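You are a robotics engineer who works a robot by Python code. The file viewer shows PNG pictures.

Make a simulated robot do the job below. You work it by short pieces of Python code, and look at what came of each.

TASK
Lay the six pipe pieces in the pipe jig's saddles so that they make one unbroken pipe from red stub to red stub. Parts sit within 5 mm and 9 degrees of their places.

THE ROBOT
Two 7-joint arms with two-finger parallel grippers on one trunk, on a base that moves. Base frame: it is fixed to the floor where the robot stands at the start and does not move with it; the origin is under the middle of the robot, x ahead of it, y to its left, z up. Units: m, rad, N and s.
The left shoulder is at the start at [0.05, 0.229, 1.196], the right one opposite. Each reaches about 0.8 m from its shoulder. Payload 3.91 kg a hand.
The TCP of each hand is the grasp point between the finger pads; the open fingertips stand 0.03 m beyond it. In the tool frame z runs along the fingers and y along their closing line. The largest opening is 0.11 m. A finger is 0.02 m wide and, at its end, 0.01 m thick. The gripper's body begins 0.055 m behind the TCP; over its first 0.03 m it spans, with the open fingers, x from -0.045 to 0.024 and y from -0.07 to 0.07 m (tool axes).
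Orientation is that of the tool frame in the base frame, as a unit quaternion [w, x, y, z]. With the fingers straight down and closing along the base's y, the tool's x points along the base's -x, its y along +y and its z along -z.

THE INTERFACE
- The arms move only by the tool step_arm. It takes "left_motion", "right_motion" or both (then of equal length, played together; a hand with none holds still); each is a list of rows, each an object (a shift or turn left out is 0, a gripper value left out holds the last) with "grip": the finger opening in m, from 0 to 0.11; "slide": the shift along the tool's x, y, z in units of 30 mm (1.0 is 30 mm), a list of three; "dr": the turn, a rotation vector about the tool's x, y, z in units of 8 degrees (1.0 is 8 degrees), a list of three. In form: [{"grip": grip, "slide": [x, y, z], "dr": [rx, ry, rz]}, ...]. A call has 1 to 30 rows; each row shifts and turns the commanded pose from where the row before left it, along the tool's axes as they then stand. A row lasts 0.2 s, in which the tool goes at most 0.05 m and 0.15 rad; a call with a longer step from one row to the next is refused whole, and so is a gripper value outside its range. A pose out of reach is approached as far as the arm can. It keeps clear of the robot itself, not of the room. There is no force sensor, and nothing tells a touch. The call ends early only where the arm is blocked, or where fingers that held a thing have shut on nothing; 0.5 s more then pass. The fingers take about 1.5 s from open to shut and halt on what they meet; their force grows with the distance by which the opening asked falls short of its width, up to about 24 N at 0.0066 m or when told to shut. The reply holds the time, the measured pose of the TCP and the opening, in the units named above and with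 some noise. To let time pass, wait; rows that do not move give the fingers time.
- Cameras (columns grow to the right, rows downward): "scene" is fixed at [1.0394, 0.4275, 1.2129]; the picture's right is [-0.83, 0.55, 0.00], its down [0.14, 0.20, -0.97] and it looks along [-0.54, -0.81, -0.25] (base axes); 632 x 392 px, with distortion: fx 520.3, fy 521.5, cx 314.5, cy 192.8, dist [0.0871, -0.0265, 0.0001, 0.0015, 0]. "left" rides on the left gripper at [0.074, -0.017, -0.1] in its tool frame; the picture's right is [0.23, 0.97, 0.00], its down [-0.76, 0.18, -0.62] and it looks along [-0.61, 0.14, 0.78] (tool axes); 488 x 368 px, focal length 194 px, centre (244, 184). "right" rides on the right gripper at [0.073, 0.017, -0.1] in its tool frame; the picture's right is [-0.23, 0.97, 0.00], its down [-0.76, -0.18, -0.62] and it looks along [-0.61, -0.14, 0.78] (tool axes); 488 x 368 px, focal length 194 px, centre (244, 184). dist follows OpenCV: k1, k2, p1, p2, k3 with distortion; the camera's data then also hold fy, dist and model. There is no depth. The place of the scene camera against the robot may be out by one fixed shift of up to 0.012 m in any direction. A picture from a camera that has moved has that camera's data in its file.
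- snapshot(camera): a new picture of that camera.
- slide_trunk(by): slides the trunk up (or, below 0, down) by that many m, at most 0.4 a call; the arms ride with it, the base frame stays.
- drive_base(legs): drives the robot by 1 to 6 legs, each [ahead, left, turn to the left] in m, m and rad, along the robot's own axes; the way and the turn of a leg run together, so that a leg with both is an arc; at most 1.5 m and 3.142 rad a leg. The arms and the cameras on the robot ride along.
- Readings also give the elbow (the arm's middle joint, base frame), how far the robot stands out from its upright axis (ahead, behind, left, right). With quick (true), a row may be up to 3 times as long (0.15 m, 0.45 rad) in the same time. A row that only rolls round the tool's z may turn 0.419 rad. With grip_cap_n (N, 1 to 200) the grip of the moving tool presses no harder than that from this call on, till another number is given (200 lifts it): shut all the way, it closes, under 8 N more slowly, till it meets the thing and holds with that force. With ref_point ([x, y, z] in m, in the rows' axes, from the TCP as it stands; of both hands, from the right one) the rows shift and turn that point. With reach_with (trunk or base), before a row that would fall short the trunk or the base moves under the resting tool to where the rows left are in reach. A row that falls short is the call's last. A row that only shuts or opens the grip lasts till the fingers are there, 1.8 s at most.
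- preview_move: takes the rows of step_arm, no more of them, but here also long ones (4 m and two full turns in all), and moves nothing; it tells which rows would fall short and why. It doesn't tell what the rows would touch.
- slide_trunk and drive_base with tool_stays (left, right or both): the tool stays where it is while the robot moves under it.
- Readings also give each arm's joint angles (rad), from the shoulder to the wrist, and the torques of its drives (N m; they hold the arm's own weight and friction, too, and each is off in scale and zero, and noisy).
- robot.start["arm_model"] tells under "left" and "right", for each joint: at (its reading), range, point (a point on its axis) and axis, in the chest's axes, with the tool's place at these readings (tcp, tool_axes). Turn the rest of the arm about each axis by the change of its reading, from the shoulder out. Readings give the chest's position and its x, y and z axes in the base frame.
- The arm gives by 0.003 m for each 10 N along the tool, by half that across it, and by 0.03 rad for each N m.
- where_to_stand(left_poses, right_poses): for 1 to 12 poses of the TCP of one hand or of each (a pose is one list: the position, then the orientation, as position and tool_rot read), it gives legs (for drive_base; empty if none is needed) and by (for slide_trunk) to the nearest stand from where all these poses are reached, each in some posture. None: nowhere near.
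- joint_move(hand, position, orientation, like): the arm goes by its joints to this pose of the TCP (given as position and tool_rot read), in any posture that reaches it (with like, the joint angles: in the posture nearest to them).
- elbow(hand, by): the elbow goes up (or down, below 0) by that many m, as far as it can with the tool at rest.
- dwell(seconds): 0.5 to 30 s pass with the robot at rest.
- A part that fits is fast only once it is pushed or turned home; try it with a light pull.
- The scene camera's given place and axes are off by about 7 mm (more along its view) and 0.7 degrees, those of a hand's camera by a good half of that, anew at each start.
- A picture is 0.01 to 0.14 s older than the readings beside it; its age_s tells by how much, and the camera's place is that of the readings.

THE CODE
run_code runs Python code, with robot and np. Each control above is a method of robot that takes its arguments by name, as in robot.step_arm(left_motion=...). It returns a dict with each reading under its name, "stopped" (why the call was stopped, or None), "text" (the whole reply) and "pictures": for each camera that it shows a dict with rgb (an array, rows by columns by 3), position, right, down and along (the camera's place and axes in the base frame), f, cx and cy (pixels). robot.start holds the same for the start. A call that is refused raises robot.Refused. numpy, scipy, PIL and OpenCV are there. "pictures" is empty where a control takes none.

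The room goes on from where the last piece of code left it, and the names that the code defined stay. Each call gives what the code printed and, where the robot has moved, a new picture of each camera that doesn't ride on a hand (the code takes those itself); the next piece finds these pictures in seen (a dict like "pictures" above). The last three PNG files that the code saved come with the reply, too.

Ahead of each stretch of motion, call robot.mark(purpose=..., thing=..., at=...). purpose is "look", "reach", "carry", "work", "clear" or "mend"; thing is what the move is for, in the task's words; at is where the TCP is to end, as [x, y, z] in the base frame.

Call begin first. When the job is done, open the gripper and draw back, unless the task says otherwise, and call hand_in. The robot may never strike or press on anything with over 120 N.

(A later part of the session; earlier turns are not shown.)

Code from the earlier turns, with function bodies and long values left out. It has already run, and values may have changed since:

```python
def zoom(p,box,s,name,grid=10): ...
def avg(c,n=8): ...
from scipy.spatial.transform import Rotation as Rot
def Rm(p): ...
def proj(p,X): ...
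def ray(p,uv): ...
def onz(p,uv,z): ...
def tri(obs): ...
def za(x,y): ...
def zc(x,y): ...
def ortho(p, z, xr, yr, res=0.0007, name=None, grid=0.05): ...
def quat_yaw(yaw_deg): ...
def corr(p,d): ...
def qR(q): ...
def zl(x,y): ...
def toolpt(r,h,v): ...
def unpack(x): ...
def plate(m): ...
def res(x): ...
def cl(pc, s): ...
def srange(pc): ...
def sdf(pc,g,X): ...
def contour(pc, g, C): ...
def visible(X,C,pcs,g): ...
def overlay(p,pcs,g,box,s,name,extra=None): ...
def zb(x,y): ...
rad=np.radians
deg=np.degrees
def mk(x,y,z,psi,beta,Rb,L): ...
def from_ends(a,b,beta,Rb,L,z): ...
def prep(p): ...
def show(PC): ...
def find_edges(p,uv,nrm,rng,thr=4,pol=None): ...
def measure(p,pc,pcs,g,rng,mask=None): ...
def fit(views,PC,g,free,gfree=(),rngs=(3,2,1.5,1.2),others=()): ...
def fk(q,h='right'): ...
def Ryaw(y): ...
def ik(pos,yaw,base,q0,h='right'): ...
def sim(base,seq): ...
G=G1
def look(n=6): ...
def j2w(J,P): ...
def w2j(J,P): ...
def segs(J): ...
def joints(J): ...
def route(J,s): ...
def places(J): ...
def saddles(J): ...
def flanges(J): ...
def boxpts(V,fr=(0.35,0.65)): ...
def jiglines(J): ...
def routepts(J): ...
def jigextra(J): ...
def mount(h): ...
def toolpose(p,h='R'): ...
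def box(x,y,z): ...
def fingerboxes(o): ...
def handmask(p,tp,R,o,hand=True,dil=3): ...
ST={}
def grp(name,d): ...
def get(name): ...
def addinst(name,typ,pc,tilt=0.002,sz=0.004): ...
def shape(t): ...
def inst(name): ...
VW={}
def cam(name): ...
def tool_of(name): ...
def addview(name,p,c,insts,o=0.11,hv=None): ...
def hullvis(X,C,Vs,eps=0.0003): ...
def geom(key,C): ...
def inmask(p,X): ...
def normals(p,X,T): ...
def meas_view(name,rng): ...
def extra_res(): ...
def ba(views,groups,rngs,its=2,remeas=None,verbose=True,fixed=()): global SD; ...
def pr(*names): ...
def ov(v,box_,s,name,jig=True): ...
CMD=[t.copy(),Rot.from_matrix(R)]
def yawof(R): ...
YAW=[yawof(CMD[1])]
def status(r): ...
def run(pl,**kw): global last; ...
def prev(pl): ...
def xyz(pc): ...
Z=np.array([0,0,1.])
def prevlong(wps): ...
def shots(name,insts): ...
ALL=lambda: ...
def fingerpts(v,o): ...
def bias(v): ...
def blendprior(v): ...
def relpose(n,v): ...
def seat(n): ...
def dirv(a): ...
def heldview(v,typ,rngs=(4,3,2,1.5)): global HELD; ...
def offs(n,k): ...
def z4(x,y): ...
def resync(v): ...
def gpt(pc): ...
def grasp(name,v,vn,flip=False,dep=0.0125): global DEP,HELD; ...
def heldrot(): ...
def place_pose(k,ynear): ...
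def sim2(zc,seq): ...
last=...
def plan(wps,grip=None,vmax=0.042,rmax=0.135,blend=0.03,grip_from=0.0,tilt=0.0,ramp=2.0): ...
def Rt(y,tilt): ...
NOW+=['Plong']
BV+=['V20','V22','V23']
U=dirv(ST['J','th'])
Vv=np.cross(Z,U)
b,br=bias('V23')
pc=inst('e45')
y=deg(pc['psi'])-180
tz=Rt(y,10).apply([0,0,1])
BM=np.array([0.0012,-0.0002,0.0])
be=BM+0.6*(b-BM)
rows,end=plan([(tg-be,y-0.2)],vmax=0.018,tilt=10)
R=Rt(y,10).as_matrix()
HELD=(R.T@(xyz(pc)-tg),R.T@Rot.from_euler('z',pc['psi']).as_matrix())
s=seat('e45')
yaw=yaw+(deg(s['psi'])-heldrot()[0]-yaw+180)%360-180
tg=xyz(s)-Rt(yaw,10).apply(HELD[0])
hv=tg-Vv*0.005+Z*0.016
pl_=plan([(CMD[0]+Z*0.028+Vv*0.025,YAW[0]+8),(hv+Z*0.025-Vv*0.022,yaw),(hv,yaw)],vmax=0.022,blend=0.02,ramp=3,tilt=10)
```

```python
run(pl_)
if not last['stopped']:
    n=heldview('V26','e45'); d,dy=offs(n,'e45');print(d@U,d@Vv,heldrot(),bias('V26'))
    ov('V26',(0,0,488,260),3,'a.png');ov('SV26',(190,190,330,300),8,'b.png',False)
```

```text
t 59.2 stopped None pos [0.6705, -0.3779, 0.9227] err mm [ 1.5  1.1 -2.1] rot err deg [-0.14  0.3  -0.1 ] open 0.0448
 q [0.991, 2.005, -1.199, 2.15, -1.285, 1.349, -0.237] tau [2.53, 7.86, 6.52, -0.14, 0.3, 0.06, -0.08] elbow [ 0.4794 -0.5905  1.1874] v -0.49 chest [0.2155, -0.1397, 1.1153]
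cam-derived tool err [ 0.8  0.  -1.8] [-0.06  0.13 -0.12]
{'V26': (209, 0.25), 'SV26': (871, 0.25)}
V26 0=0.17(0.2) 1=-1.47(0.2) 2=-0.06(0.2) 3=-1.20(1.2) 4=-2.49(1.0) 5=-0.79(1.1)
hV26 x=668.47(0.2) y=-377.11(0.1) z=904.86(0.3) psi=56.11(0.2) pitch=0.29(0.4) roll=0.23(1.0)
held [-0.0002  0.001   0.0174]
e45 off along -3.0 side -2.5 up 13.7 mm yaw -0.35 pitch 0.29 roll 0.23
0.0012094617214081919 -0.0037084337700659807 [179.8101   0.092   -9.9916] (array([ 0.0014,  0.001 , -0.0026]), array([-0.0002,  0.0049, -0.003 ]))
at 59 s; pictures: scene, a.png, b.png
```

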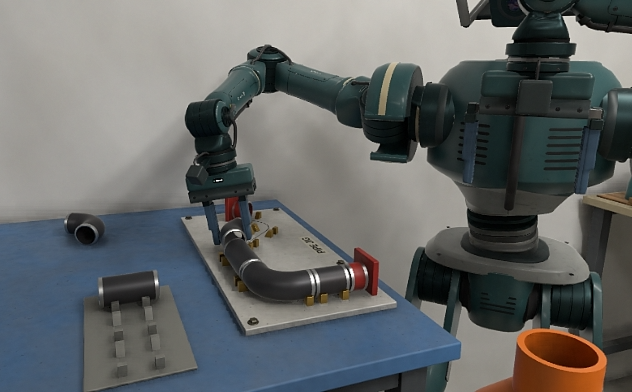

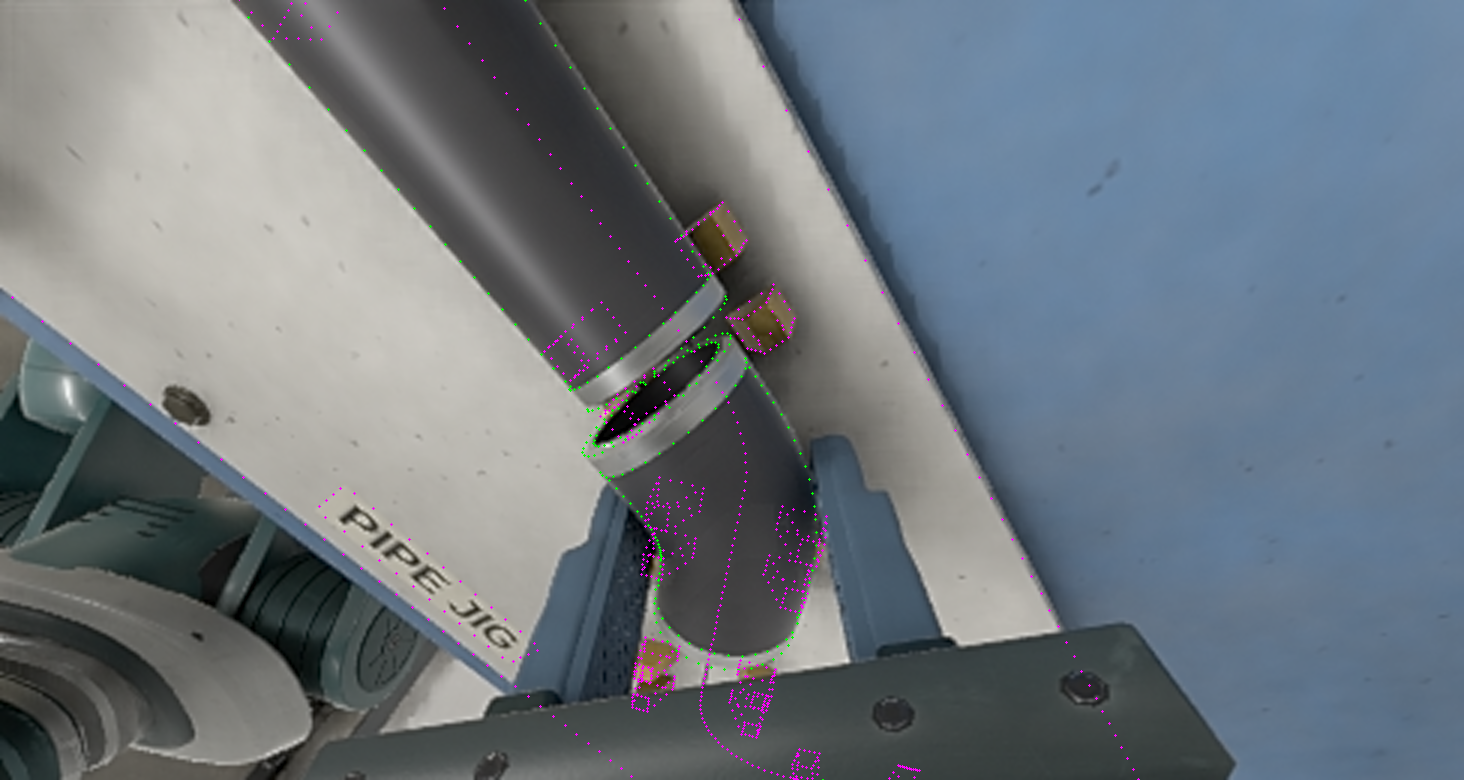

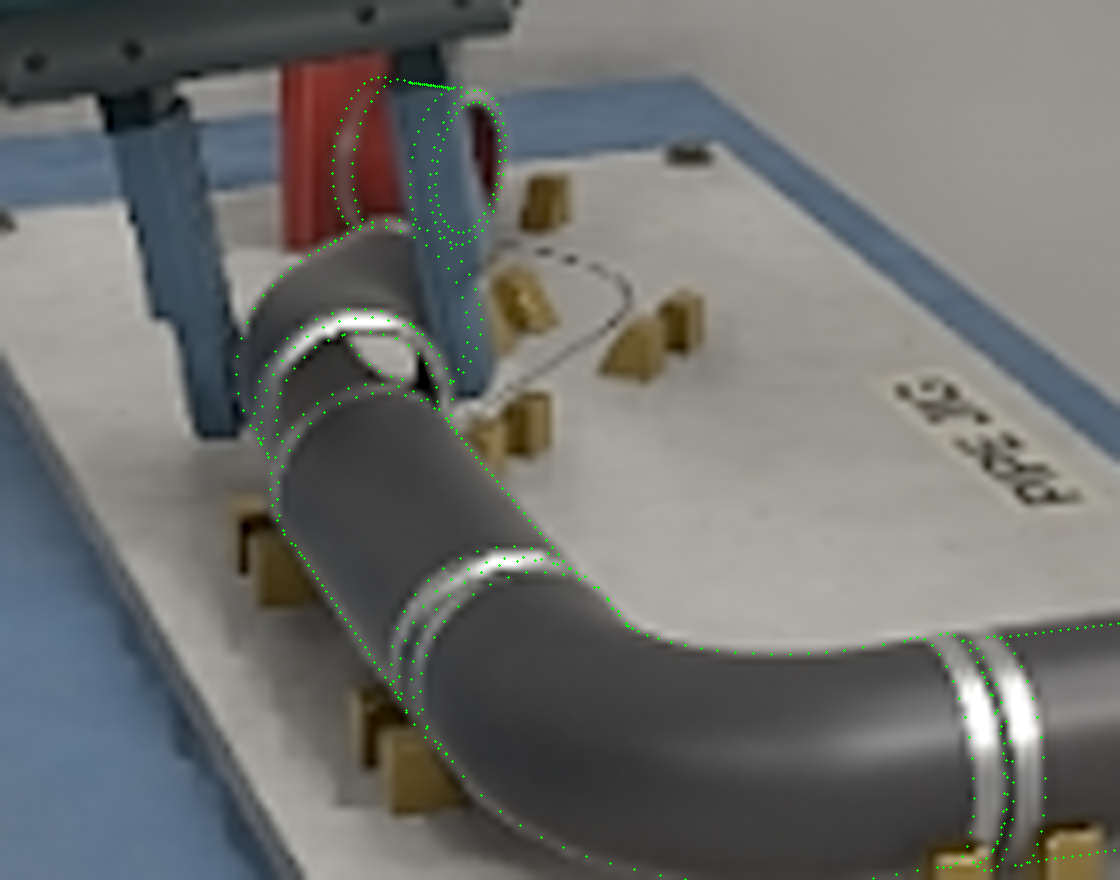

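```python
BM=np.array([0.0016,0,-0.0012])
b,br=bias('V26'); adj=(b-BM)*0.5
run(plan([(CMD[0]-d+adj-Vv*0.001+Z*0.004,YAW[0]-dy*0.6),(CMD[0]-d+adj+Vv*0.0002+Z*0.0012,YAW[0]-dy*0.6)],vmax=0.006,blend=0.002,tilt=10))
n=heldview('V27','e45'); d,dy=offs(n,'e45');print(d@U,d@Vv)
ov('V27',(90,20,400,250),4,'a.png',False);ov('SV27',(190,190,330,300),8,'b.png',False)
```

```text
t 60.3 stopped None pos [0.671, -0.374, 0.9102] err mm [ 2.6  0.5 -1.4] rot err deg [-0.11  0.02  0.03] open 0.0448
 q [0.976, 1.983, -1.222, 2.15, -1.311, 1.314, -0.23] tau [1.96, 7.31, 6.38, -0.01, 0.17, 0.07, -0.02] elbow [ 0.4866 -0.5836  1.1816] v -0.48 chest [0.2156, -0.1397, 1.1153]
cam-derived tool err [ 2.4 -0.4 -1.6] [0.02 0.01 0.17]
{'V27': (188, 0.22), 'SV27': (831, 0.24)}
V27 0=-0.09(0.2) 1=-1.07(0.2) 2=-0.28(0.2) 3=-2.25(1.2) 4=-2.75(1.0) 5=-0.28(1.1)
hV27 x=668.67(0.2) y=-373.29(0.2) z=891.97(0.3) psi=56.50(0.2) pitch=0.73(0.4) roll=-0.04(1.0)
held [-0.0007  0.0008  0.0179]
e45 off along 0.3 side -0.6 up 0.8 mm yaw 0.04 pitch 0.73 roll -0.04
0.0006816123884487727 7.761441368131493e-05
at 60 s; pictures: scene, a.png, b.png
```

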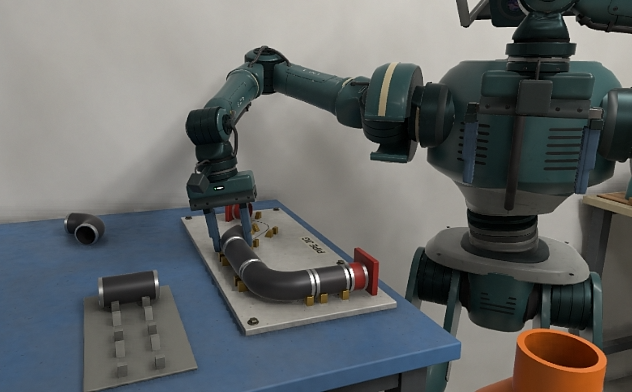

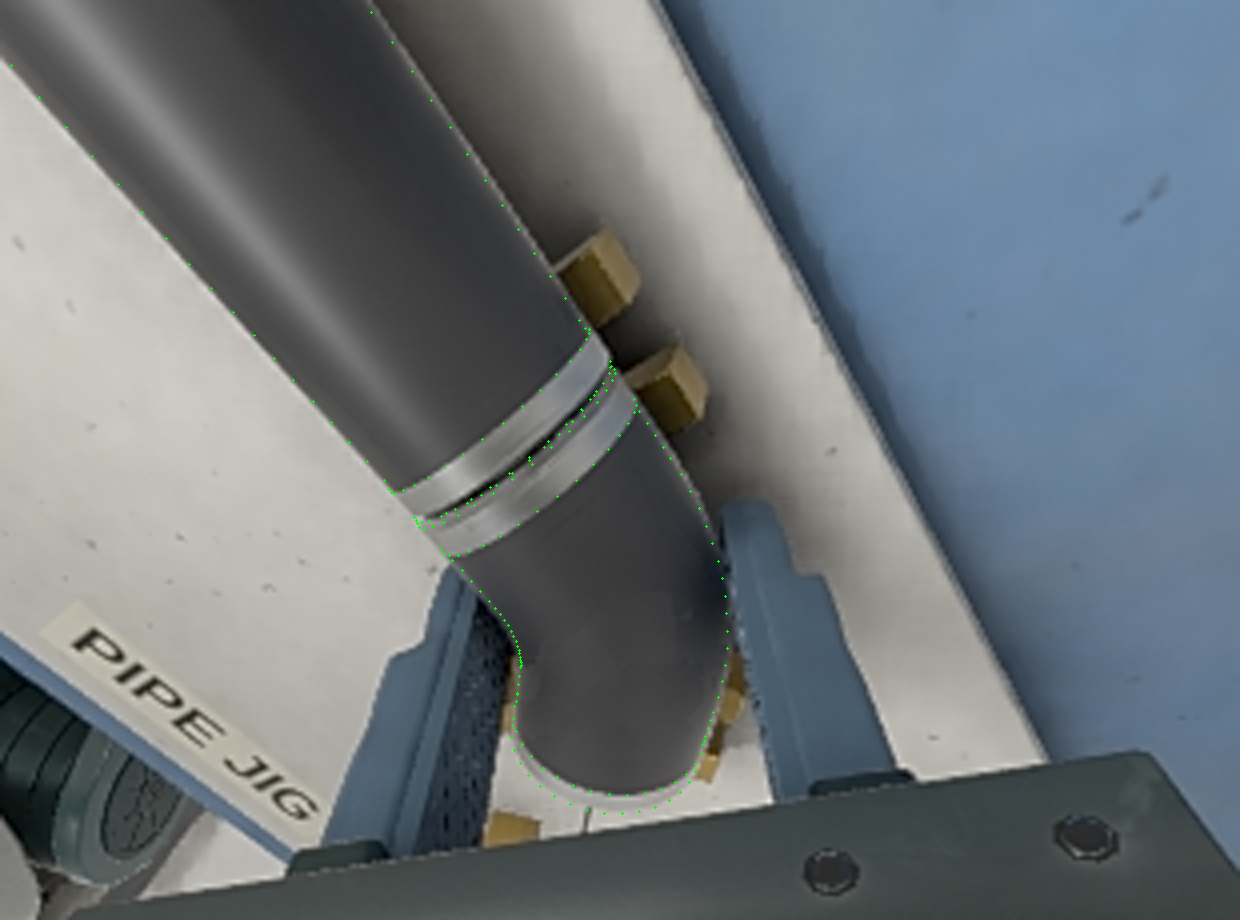

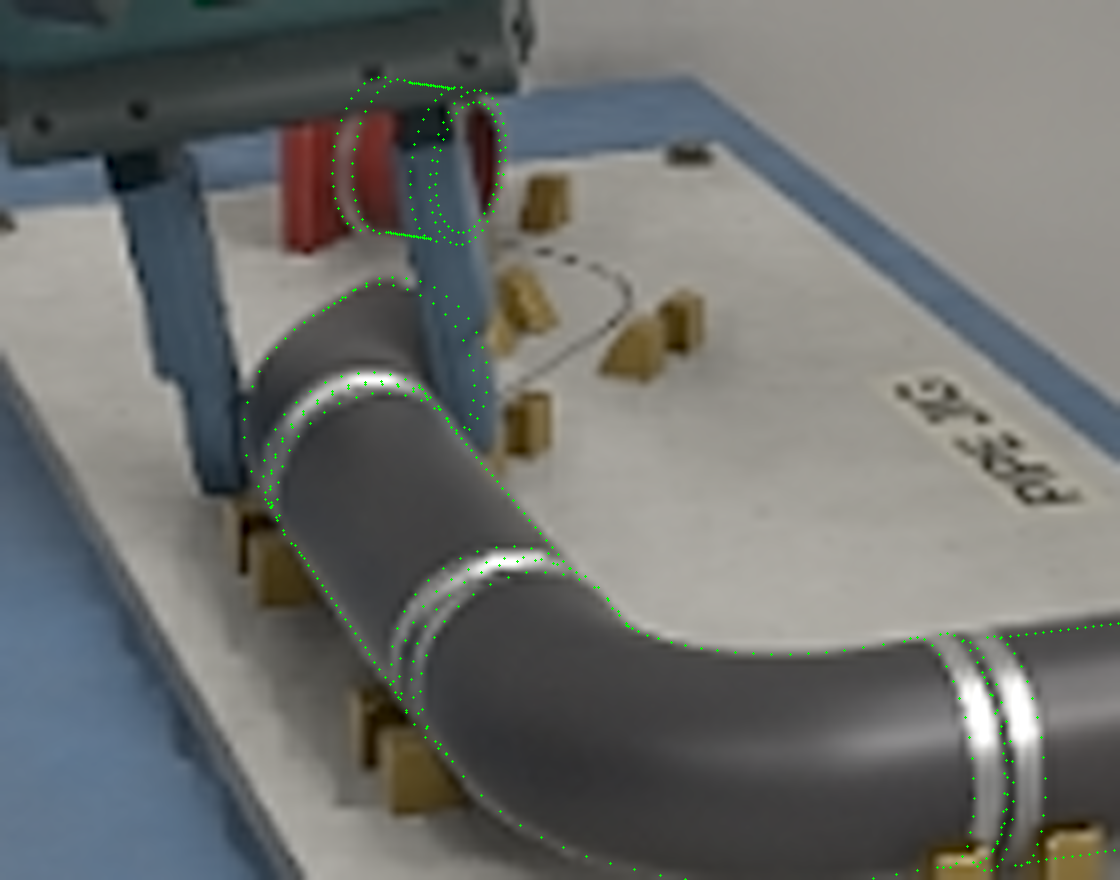

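```python
sq=[]
for n_,pc,y in [('med',inst('med'),-191),('P',seat('med'),-146),('e2',inst('e2'),-83),('P',seat('e2'),-101)]:
    sq+=[(n_+'^',xyz(pc)+Z*0.065,y),(n_,xyz(pc)+Z*0.012,y),(n_+'^',xyz(pc)+Z*0.065,y)]
def prevseq(sq,dz=0):
    p,R=CMD;rows=[]
    for _,q,y in sq:
        q=q-Z*dz;R2=Ryaw(y);rows.append(dict(slide=[float(x) for x in R.inv().apply(q-p)/0.03],dr=[float(x) for x in (R.inv()*R2).as_rotvec()/rad(8)]));p,R=q,R2
    print(dz,robot.preview_move(right_motion=rows)['text'])
for dz in(0,0.08,0.12): prevseq(sq,dz)
sim2(1.21,sq)
```

```text
0 right hand would fall short: row 10, 11, 12 (row 10: joint 2, 6 at its end (1 is at the shoulder); short by 0.03 m and 0.035 rad; another posture of the arm reaches the last pose; with reach_with the robot looks for a place from which the rows are in reach)
0.08 every row is in reach
0.12 every row is in reach
med^ [ 1.05  1.26 -1.11  1.42 -1.71  1.51  0.93] 0.0 elbow [ 0.64 -0.48  1.16] v -0.35 reach 0.49
med [ 0.97  1.22 -1.15  1.37 -1.73  1.38  0.92] 0.0 elbow [ 0.64 -0.47  1.15] v -0.34 reach 0.50
med^ [ 1.05  1.26 -1.11  1.42 -1.71  1.51  0.93] 0.0 elbow [ 0.64 -0.48  1.16] v -0.35 reach 0.49
P^ [ 0.91  2.23 -1.5   2.4  -1.65  0.97  0.24] 0.0 elbow [ 0.42 -0.59  1.32] v -0.50 reach 0.26
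P [ 0.88  2.09 -1.66  2.34 -1.84  0.85  0.35] 0.0 elbow [ 0.46 -0.59  1.3 ] v -0.49 reach 0.28
P^ [ 0.91  2.23 -1.5   2.4  -1.65  0.97  0.24] 0.0 elbow [ 0.42 -0.59  1.32] v -0.50 reach 0.26
e2^ [ 1.07  1.63 -1.46  0.87 -1.29  1.3  -1.88] 0.0 elbow [ 0.57 -0.55  1.21] v -0.43 reach 0.57
e2 [ 0.97  1.54 -1.56  0.78 -1.14  1.16 -1.94] 0.0 elbow [ 0.58 -0.54  1.19] v -0.42 reach 0.58
e2^ [ 1.06  1.63 -1.45  0.87 -1.29  1.3  -1.88] 0.0 elbow [ 0.57 -0.55  1.21] v -0.43 reach 0.57
P^ [ 0.97  2.55 -1.77  2.45 -1.65  0.85 -0.88] 0.0 elbow [ 0.33 -0.57  1.35] v -0.50 reach 0.24
P [ 1.03  2.4  -1.96  2.38 -1.88  0.76 -0.73] 0.0 elbow [ 0.36 -0.59  1.31] v -0.51 reach 0.26
P^ [ 0.97  2.55 -1.77  2.45 -1.66  0.85 -0.88] 0.0 elbow [ 0.33 -0.57  1.35] v -0.50 reach 0.24
at 60 s; pictures: scene
```

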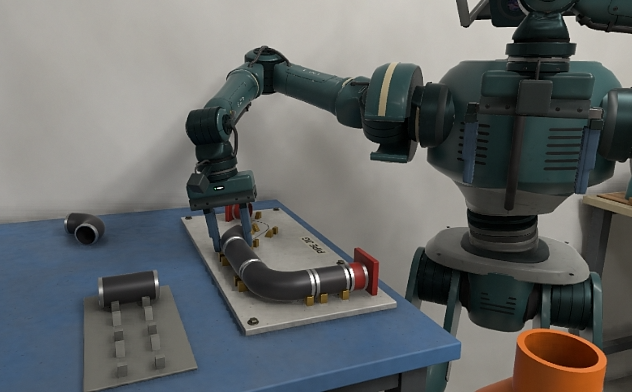

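```python
robot.mark(purpose='clear',thing='45 degree elbow pipe piece',at=[float(x) for x in CMD[0]+Z*0.10])
last=robot.step_arm(right_motion=[dict(grip=0.059)])
last=robot.slide_trunk(by=0.10); CMD[0]=CMD[0]+Z*0.10; status(last)
addinst('Pe45','e45',inst('hV27'),tilt=0.02);NOW+=['Pe45']
shots('V28',NOW);blendprior('V28');ba(['V28','SV28'],['V28','Pe45'],(3,2,1.5));d,dy=offs('Pe45','e45');print(d@U,d@Vv)
ov('V28',(0,0,488,260),3,'b.png',False)
if np.linalg.norm(d)<0.003 and not last['stopped']:
    pc=inst('med');DEP=0.012;tg=gpt(pc)
    robot.mark(purpose='reach',thing='middle straight pipe piece',at=[float(x) for x in tg])
    run(plan([(tg+Z*0.078-BM,-191),(tg+Z*0.052-BM,-191)],vmax=0.035,ramp=3))
    shots('V29',NOW);blendprior('V29');ba(['V29'],['V29'],(4,3,2,1.5));pr('V29');print(bias('V29'))
    ov('V29',(0,0,488,260),3,'a.png')
```

```text
t 62.7 stopped None pos [0.6709, -0.3735, 1.0092] err mm [ 2.5  1.  -2.4] rot err deg [-0.11  0.02  0.03] open 0.0585
 q [0.99, 1.981, -1.234, 2.152, -1.318, 1.318, -0.229] tau [2.13, 7.65, 6.18, 0.22, 0.26, 0.18, -0.06] elbow [ 0.4865 -0.5857  1.2801] v -0.48 chest [0.2148, -0.14, 1.2167]
cam-derived tool err [ 1.4  0.  -2.4] [-0.05  0.18  0.16]
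{'V28': (456, 0.23), 'SV28': (1044, 0.22)}
e45 off along 0.4 side -0.3 up -0.5 mm yaw 0.46 pitch 0.27 roll 0.12
0.0004596606504738525 0.0002730753183815953
t 65.6 stopped None pos [0.8708, -0.2906, 0.947] err mm [ 2.  -0.  -3.2] rot err deg [0.25 0.21 0.33] open 0.0585
 q [0.984, 1.248, -1.052, 1.414, -1.735, 1.501, 0.923] tau [8.57, 7.91, 6.74, 1.3, 0.02, -0.08, -0.03] elbow [ 0.6344 -0.4786  1.1609] v -0.35 chest [0.2145, -0.14, 1.2166]
cam-derived tool err [ 1.4  0.9 -1.4] [ 0.22 -0.01  0.22]
{'V29': (222, 0.18)}
V29 0=-0.13(0.2) 1=-0.87(0.2) 2=0.38(0.3) 3=-0.49(1.2) 4=0.34(0.8) 5=0.50(0.6)
(array([ 0.0018,  0.0008, -0.0022]), array([0.0034, 0.0005, 0.0036]))
at 66 s; pictures: scene, b.png, a.png
```

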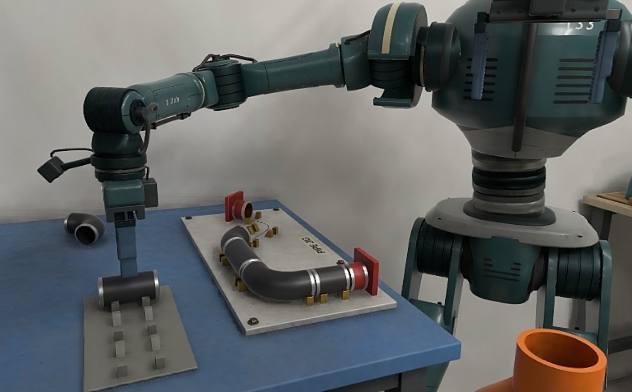

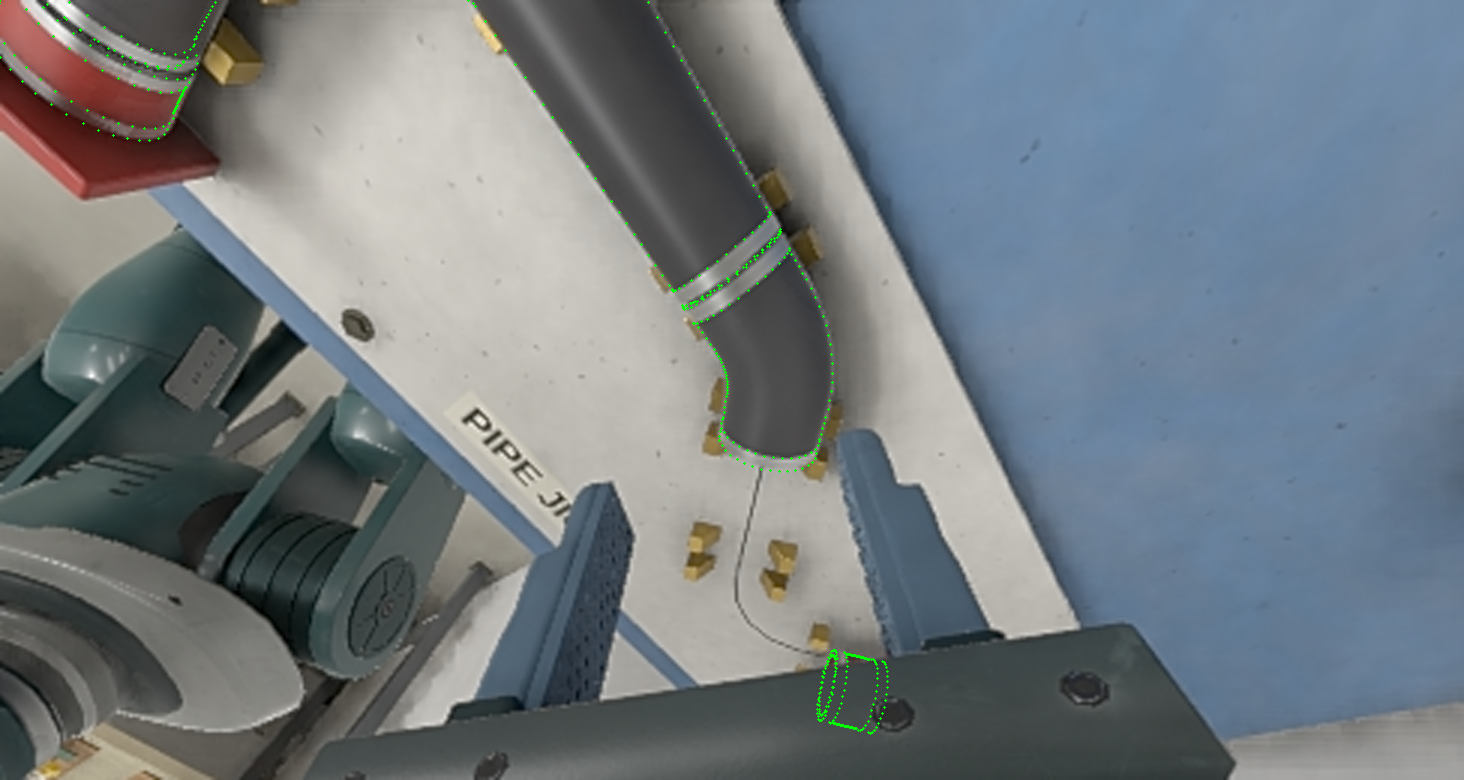

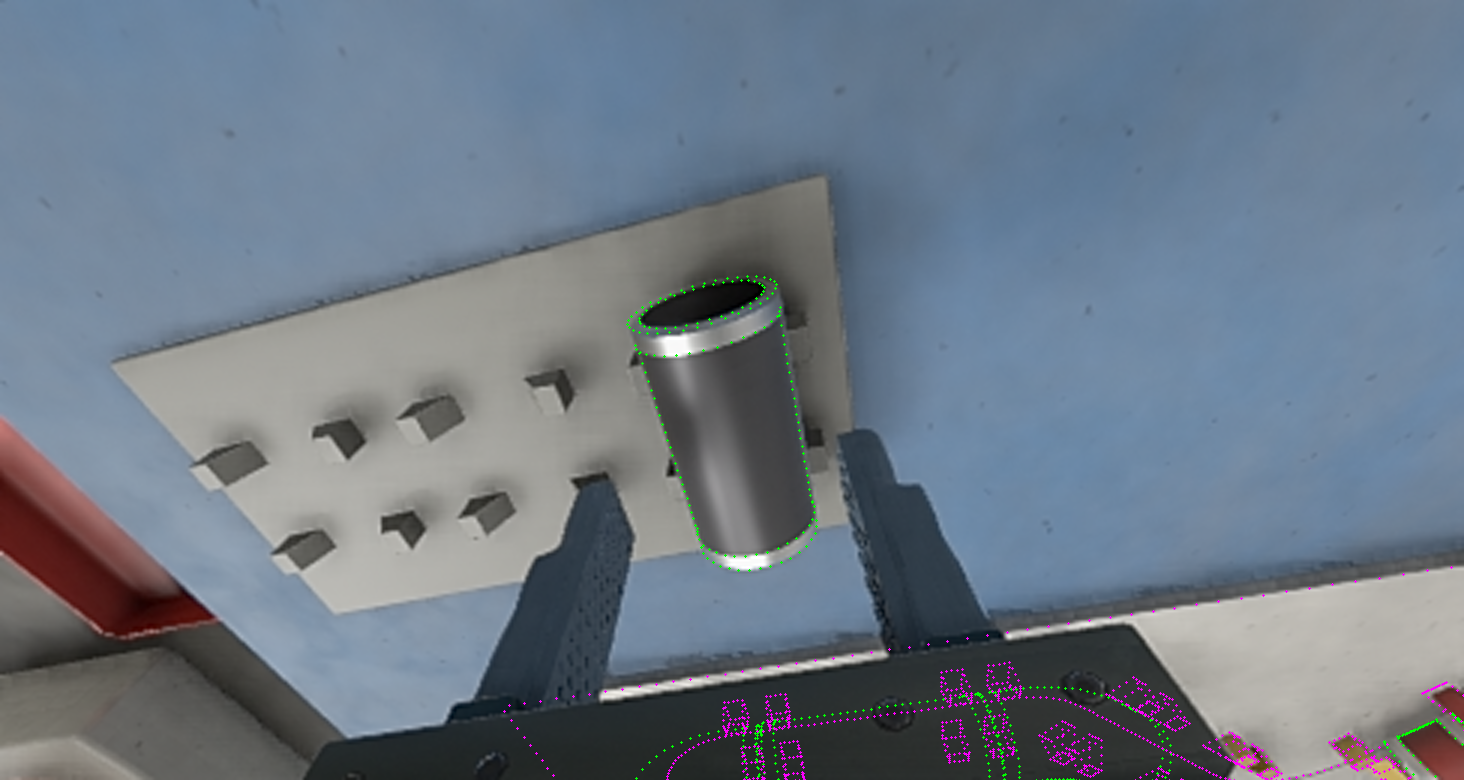

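```python
n=grasp('med','V29','V30',flip=True,dep=0.012)
if HELD[0][2]<0.016 and 0.039<last['right_opening']<0.044 and not last['stopped']:
    T=dirv(seat('med')['psi'])
    tg,yaw=place_pose('med',-146);hv=tg+T*0.006+Z*0.016-BM;print(tg,yaw,T)
    robot.mark(purpose='carry',thing='middle straight pipe piece',at=[float(x) for x in tg])
    pl_=plan([(CMD[0]+Z*0.068,YAW[0]),(hv+Z*0.052+T*0.008,yaw),(hv,yaw)],vmax=0.025,blend=0.025,ramp=3);prev(pl_)
    run(pl_)
    if not last['stopped']:
        n=heldview('V31','med'); d,dy=offs(n,'med');print(bias('V31'))
        ov('V31',(0,0,488,260),3,'a.png');ov('SV31',(190,180,330,290),8,'b.png',False)
```

```text
t 67.8 stopped None pos [0.8714, -0.2914, 0.8976] err mm [ 2.8  0.  -1.5] rot err deg [0.13 0.1  0.01] open 0.0415
 q [0.902, 1.206, -1.08, 1.351, -1.756, 1.384, 0.911] tau [9.01, 8.05, 6.55, 0.95, -0.02, 0.05, -0.08] elbow [ 0.6377 -0.47    1.1453] v -0.34 chest [0.2146, -0.14, 1.2166]
cam-derived tool err [ 2.   1.  -2.1] [0.18 0.11 0.04]
{'V30': (95, 0.18), 'SV30': (902, 0.23)}
V30 0=0.23(0.5) 1=-0.39(0.3) 2=0.15(0.4) 3=0.83(1.2) 4=-0.56(1.1) 5=-0.77(1.1)
hV30 x=870.34(0.2) y=-290.34(0.5) z=885.14(0.3) psi=-11.31(0.2) pitch=-0.08(0.2) roll=0.15(1.1)
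held [-0.0005 -0.0002  0.0115]
rel [179.7951  -0.1733  -0.0383]
[ 0.6061 -0.4195  0.9027] -145.83769464744853 [-0.8295 -0.5586  0.    ]
19 every row is in reach
t 72.1 stopped None pos [0.6032, -0.4232, 0.9185] err mm [ 3.7 -0.4 -1.4] rot err deg [ 0.03 -0.11  0.17] open 0.0415
 q [0.833, 2.126, -1.609, 2.358, -1.812, 0.831, 0.332] tau [-0.2, 7.76, 4.24, 0.59, -0.14, -0.08, 0.03] elbow [ 0.4566 -0.5857  1.3137] v -0.49 chest [0.2147, -0.1401, 1.2163]
cam-derived tool err [ 3.   1.2 -2. ] [ 0.03 -0.13  0.13]
{'V31': (243, 0.31), 'SV31': (763, 0.25)}
V31 0=1.00(0.1) 1=0.29(0.2) 2=-0.62(0.1) 3=-2.13(1.1) 4=-1.43(0.7) 5=-0.73(0.7)
hV31 x=601.84(0.2) y=-422.37(0.2) z=906.12(0.3) psi=33.76(0.2) pitch=-0.60(0.3) roll=-0.09(1.1)
held [-0.0008 -0.0006  0.0125]
med off along 4.7 side 0.2 up 14.9 mm yaw -0.20 pitch -0.60 roll -0.09
(array([ 0.0033,  0.0004, -0.0012]), array([0.0012, 0.0003, 0.002 ]))
at 72 s; pictures: scene, a.png, b.png
```

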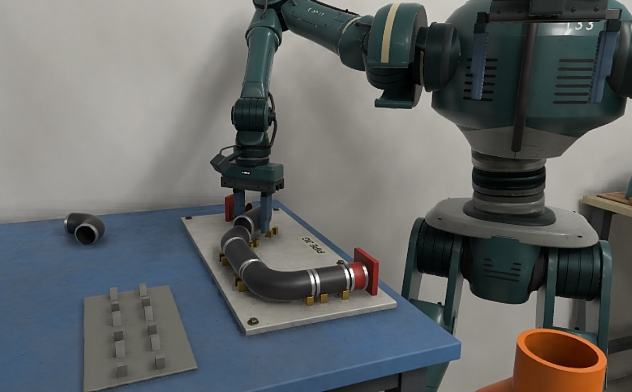

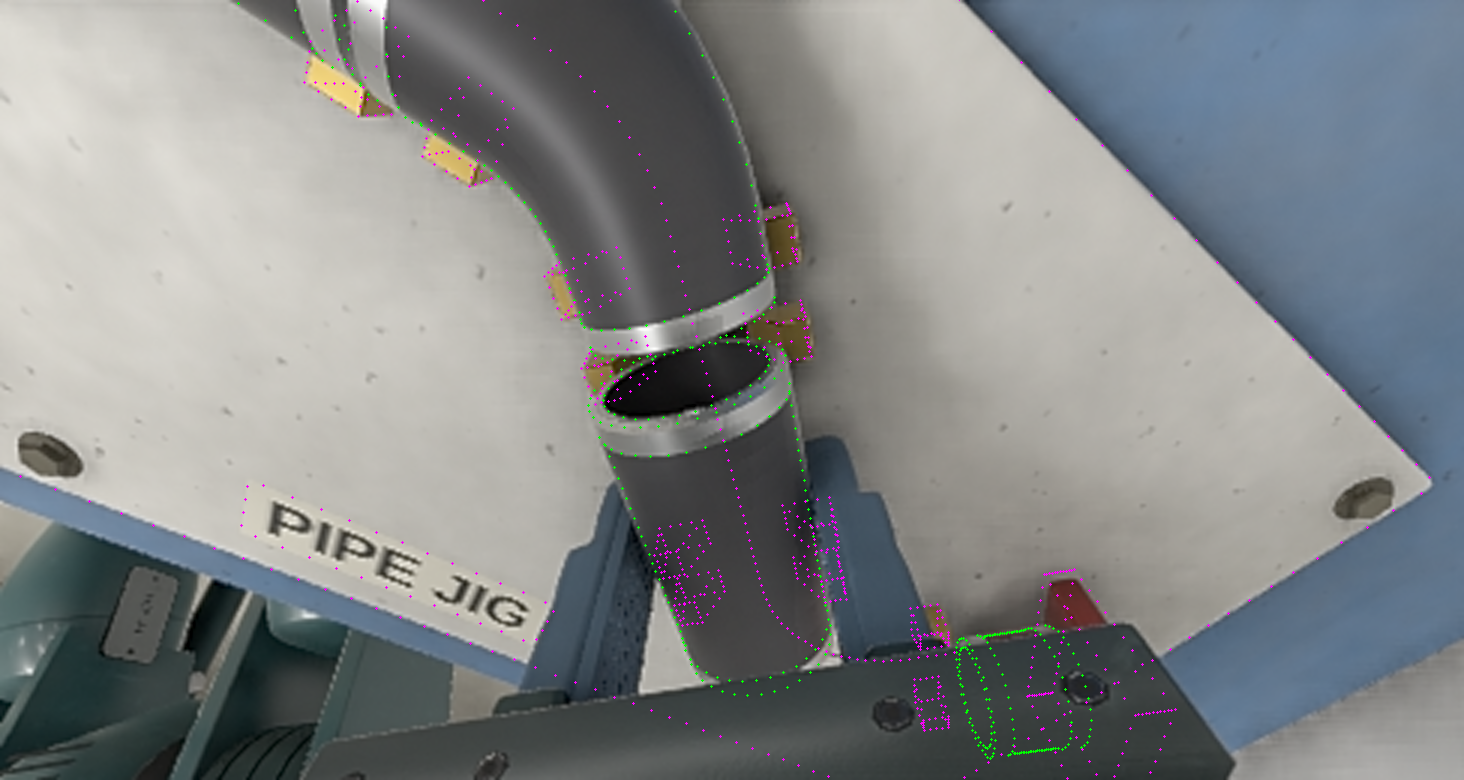

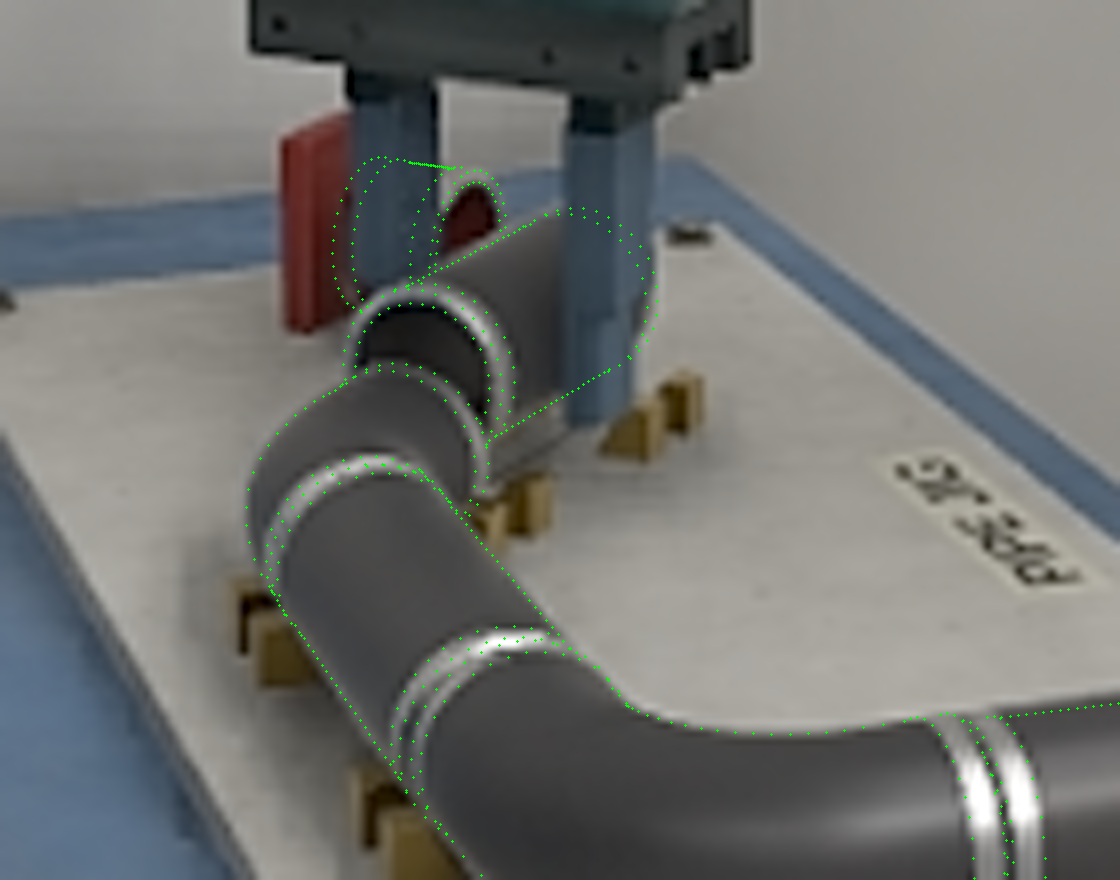

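```python
BV+=['V26','V28','V29','V31','SV31'];ba(BV,ALL(),(3,2,1.5),remeas=['V26','V28','V31','V23','V20'],its=1,verbose=False);pr('R','J','SH','G')
U=dirv(ST['J','th']);Vv=np.cross(Z,U);T=dirv(seat('med')['psi'])
offs('Pe45','e45');offs('Plong','long')
d,dy=offs('hV31','med');HELD=relpose('hV31','V31');print(HELD[0])
BM=np.array([0.0024,0.0003,-0.0016])
b,br=bias('V31'); adj=(b-BM)*0.5
run(plan([(CMD[0]-d+adj+T*0.001+Z*0.003,YAW[0]-dy*0.6),(CMD[0]-d+adj-T*0.001+Z*0.0002,YAW[0]-dy*0.6)],vmax=0.007,blend=0.002))
n=heldview('V32','med'); d,dy=offs(n,'med')
ov('V32',(90,20,400,250),4,'a.png',False);ov('SV32',(190,180,330,290),8,'b.png',False)
```

```text
R 0=0.78(0.2) 1=-3.46(0.4) 2=-9.74(0.5) 3=7.90(0.7) 4=-1.45(0.6) 5=-0.71(0.7) f=-0.20(0.1) cx=-0.65(0.1) cy=-0.47(0.2)
J x=546.52(0.3) y=-74.10(0.3) z=870.10(0.6) th=-11.04(0.0) D=228.99(0.2) W=519.62(0.4) T=8.00(3.0) us=57.18(0.1) vs=-60.50(0.1) Ls=56.45(0.1) Ll=106.65(0.1) Lm=81.55(0.1) Le=16.44(0.2) L45=17.66(0.1) Rb=49.95(0.2) h=21.15(0.1) sa=10.79(0.0) sw=4.75(0.0) y1=13.09(0.1) y2=27.73(0.1) y3=20.84(0.1) sh=13.90(0.1) stl=15.70(0.1) sg=0.92(0.1) lu0=12.33(0.2) lu1=35.65(0.2) lv0=210.53(0.3) lv1=310.89(0.6) tu=-28.40(3.0) tv=109.00(3.0)
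SH short=27.29(0.1) long=52.32(0.1) med=39.84(0.1) e90=18.30(0.3) e45=17.98(0.1) Rb=46.83(0.3)
G r=20.52(0.0) R=20.95(0.0) w=5.99(0.0) ri=17.73(0.0)
e45 off along 0.8 side -0.2 up -0.1 mm yaw 0.45 pitch -0.18 roll -0.53
long off along 0.6 side 0.7 up 0.4 mm yaw 0.05 pitch -0.09 roll -0.21
med off along 4.5 side 0.1 up 15.0 mm yaw -0.21 pitch -0.63 roll -0.09
[-0.0007 -0.0005  0.0125]
t 73.2 stopped None pos [0.6074, -0.4183, 0.9039] err mm [ 3.   1.3 -1.4] rot err deg [ 0.03 -0.11  0.05] open 0.0415
 q [0.827, 2.07, -1.628, 2.327, -1.852, 0.815, 0.372] tau [0.34, 8.53, 4.86, 0.98, 0.05, 0.12, -0.02] elbow [ 0.4693 -0.5852  1.3036] v -0.49 chest [0.2148, -0.1401, 1.2163]
cam-derived tool err [ 3.1  0.5 -0.6] [-0.01 -0.15 -0.02]
{'V32': (219, 0.3), 'SV32': (733, 0.22)}
V32 0=0.13(0.1) 1=-0.46(0.1) 2=-0.18(0.1) 3=-1.85(1.0) 4=-0.73(0.7) 5=-1.16(0.7)
hV32 x=607.29(0.4) y=-418.70(0.3) z=892.78(0.4) psi=33.70(0.3) pitch=-1.10(0.7) roll=-0.21(1.1)
held [-0.0003 -0.0006  0.0119]
med off along -2.0 side 0.2 up 1.5 mm yaw -0.26 pitch -1.10 roll -0.21
at 73 s; pictures: scene, a.png, b.png
```

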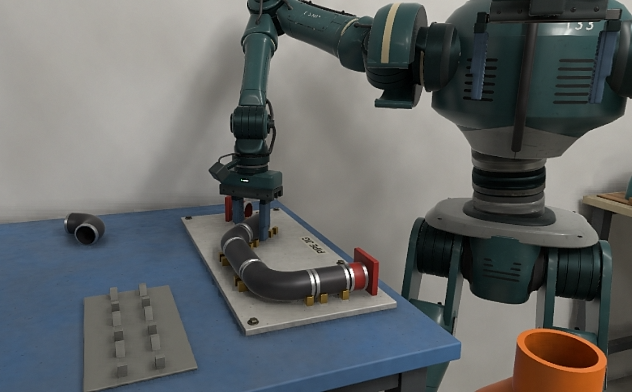

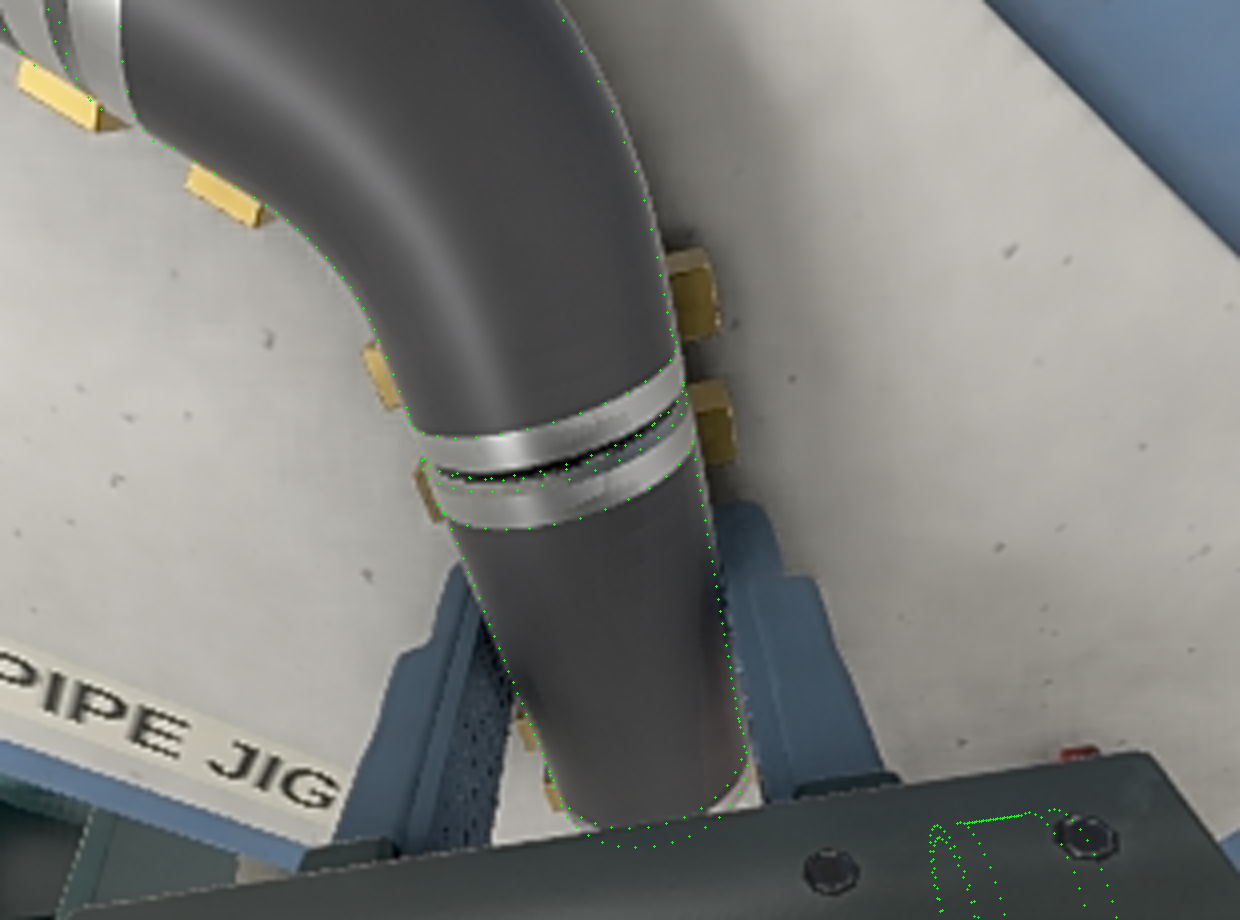

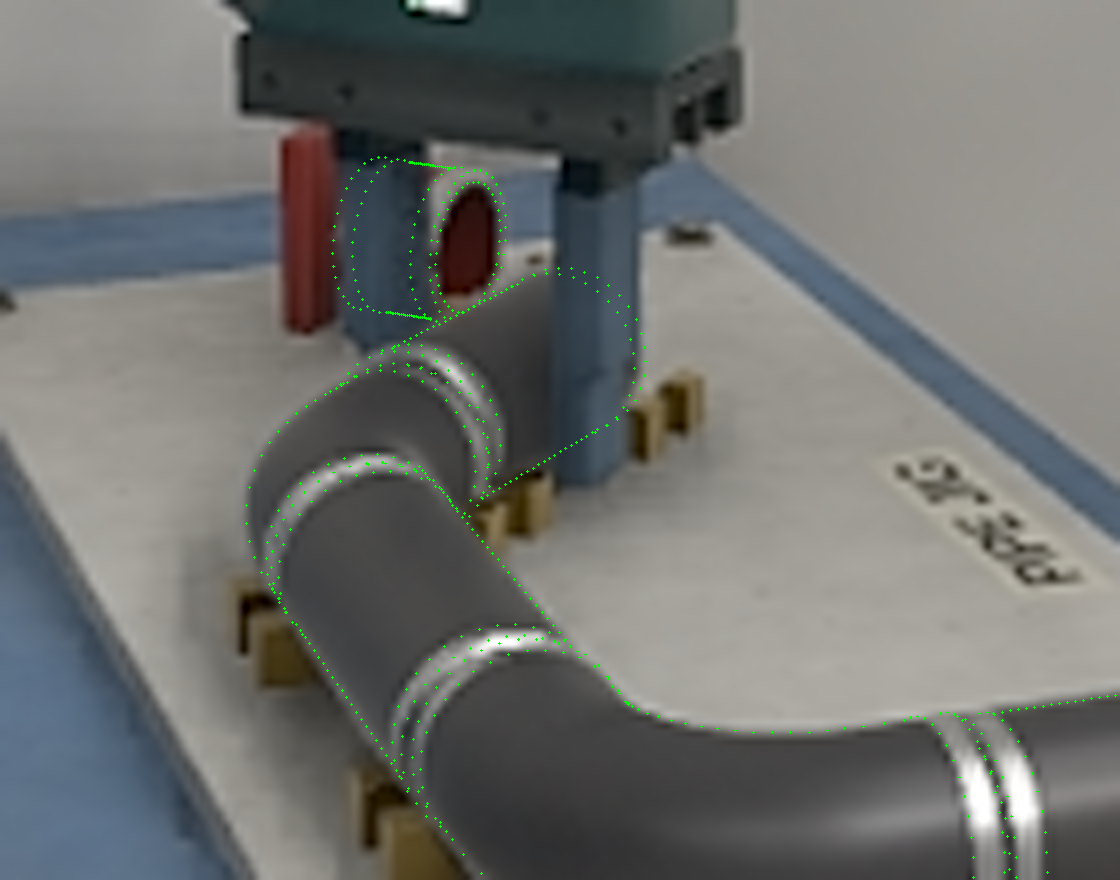

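```python
run(plan([(CMD[0]+T*0.0009-Z*0.0013,YAW[0])],vmax=0.007))
robot.mark(purpose='clear',thing='middle straight pipe piece',at=[float(x) for x in CMD[0]+Z*0.065])
rows,end=plan([(CMD[0]+Z*0.065,YAW[0])],vmax=0.03)
run(([dict(grip=0.062)]+rows,end))
addinst('Pmed','med',dict(inst('hV32'),pitch=0,z=seat('med')['z']),tilt=0.01);NOW+=['Pmed']
shots('V33',NOW);blendprior('V33');ba(['V33','SV33'],['V33','Pmed'],(3,2,1.5));d,dy=offs('Pmed','med')
ov('V33',(0,0,488,260),3,'b.png',False)
if np.linalg.norm(d)<0.003 and not last['stopped']:
    pc=inst('e2');DEP=0.012;tg=gpt(pc)
    robot.mark(purpose='reach',thing='second 90 degree elbow pipe piece',at=[float(x) for x in tg])
    pl_=plan([(tg+Z*0.078-BM,deg(pc['psi'])),(tg+Z*0.052-BM,deg(pc['psi']))],vmax=0.035,ramp=3);prev(pl_)
    run(pl_)
    shots('V34',NOW);blendprior('V34');ba(['V34'],['V34'],(4,3,2,1.5));pr('V34');print(bias('V34'))
    ov('V34',(0,0,488,260),3,'a.png')
```

```text
t 73.7 stopped None pos [0.6078, -0.4198, 0.9034] err mm [ 4.1  0.3 -0.6] rot err deg [ 0.03 -0.11  0.05] open 0.0415
 q [0.826, 2.07, -1.632, 2.325, -1.854, 0.81, 0.37] tau [0.11, 8.31, 4.39, 0.98, -0.13, 0.02, 0.02] elbow [ 0.4693 -0.5852  1.3036] v -0.49 chest [0.2147, -0.1401, 1.2163]
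t 75.6 stopped None pos [0.6092, -0.4195, 0.9659] err mm [ 5.5  0.6 -3.1] rot err deg [ 0.03 -0.11  0.05] open 0.0617
 q [0.873, 2.234, -1.463, 2.403, -1.628, 0.956, 0.225] tau [-0.38, 8.19, 4.58, 0.45, 0.06, 0.04, -0.13] elbow [ 0.4266 -0.5819  1.3314] v -0.49 chest [0.2146, -0.14, 1.2162]
cam-derived tool err [ 3.6 -0.7 -1.8] [ 0.04 -0.08  0.09]
{'V33': (368, 0.19), 'SV33': (909, 0.21)}
med off along -0.2 side 0.4 up -0.6 mm yaw 0.03 pitch -0.01 roll -0.21
13 every row is in reach
t 78.7 stopped None pos [0.8519, -0.623, 0.944] err mm [ 2.8  0.9 -2.5] rot err deg [ 0.25 -0.07 -0.06] open 0.0617
 q [0.92, 1.616, -1.346, 0.85, -1.255, 1.274, -1.888] tau [3.1, 12.44, 4.64, -0.7, -0.02, -0.06, 0.02] elbow [ 0.5723 -0.5497  1.216 ] v -0.43 chest [0.2153, -0.1398, 1.2165]
cam-derived tool err [ 1.5 -1.2 -0.8] [ 0.23 -0.04 -0.11]
{'V34': (142, 0.18)}
V34 0=-0.03(0.2) 1=-1.65(0.2) 2=-0.47(0.2) 3=1.18(1.2) 4=-0.71(1.2) 5=-0.49(0.9)
(array([ 0.0016,  0.0005, -0.0016]), array([ 0.0052, -0.    , -0.002 ]))
at 79 s; pictures: scene, b.png, a.png
```

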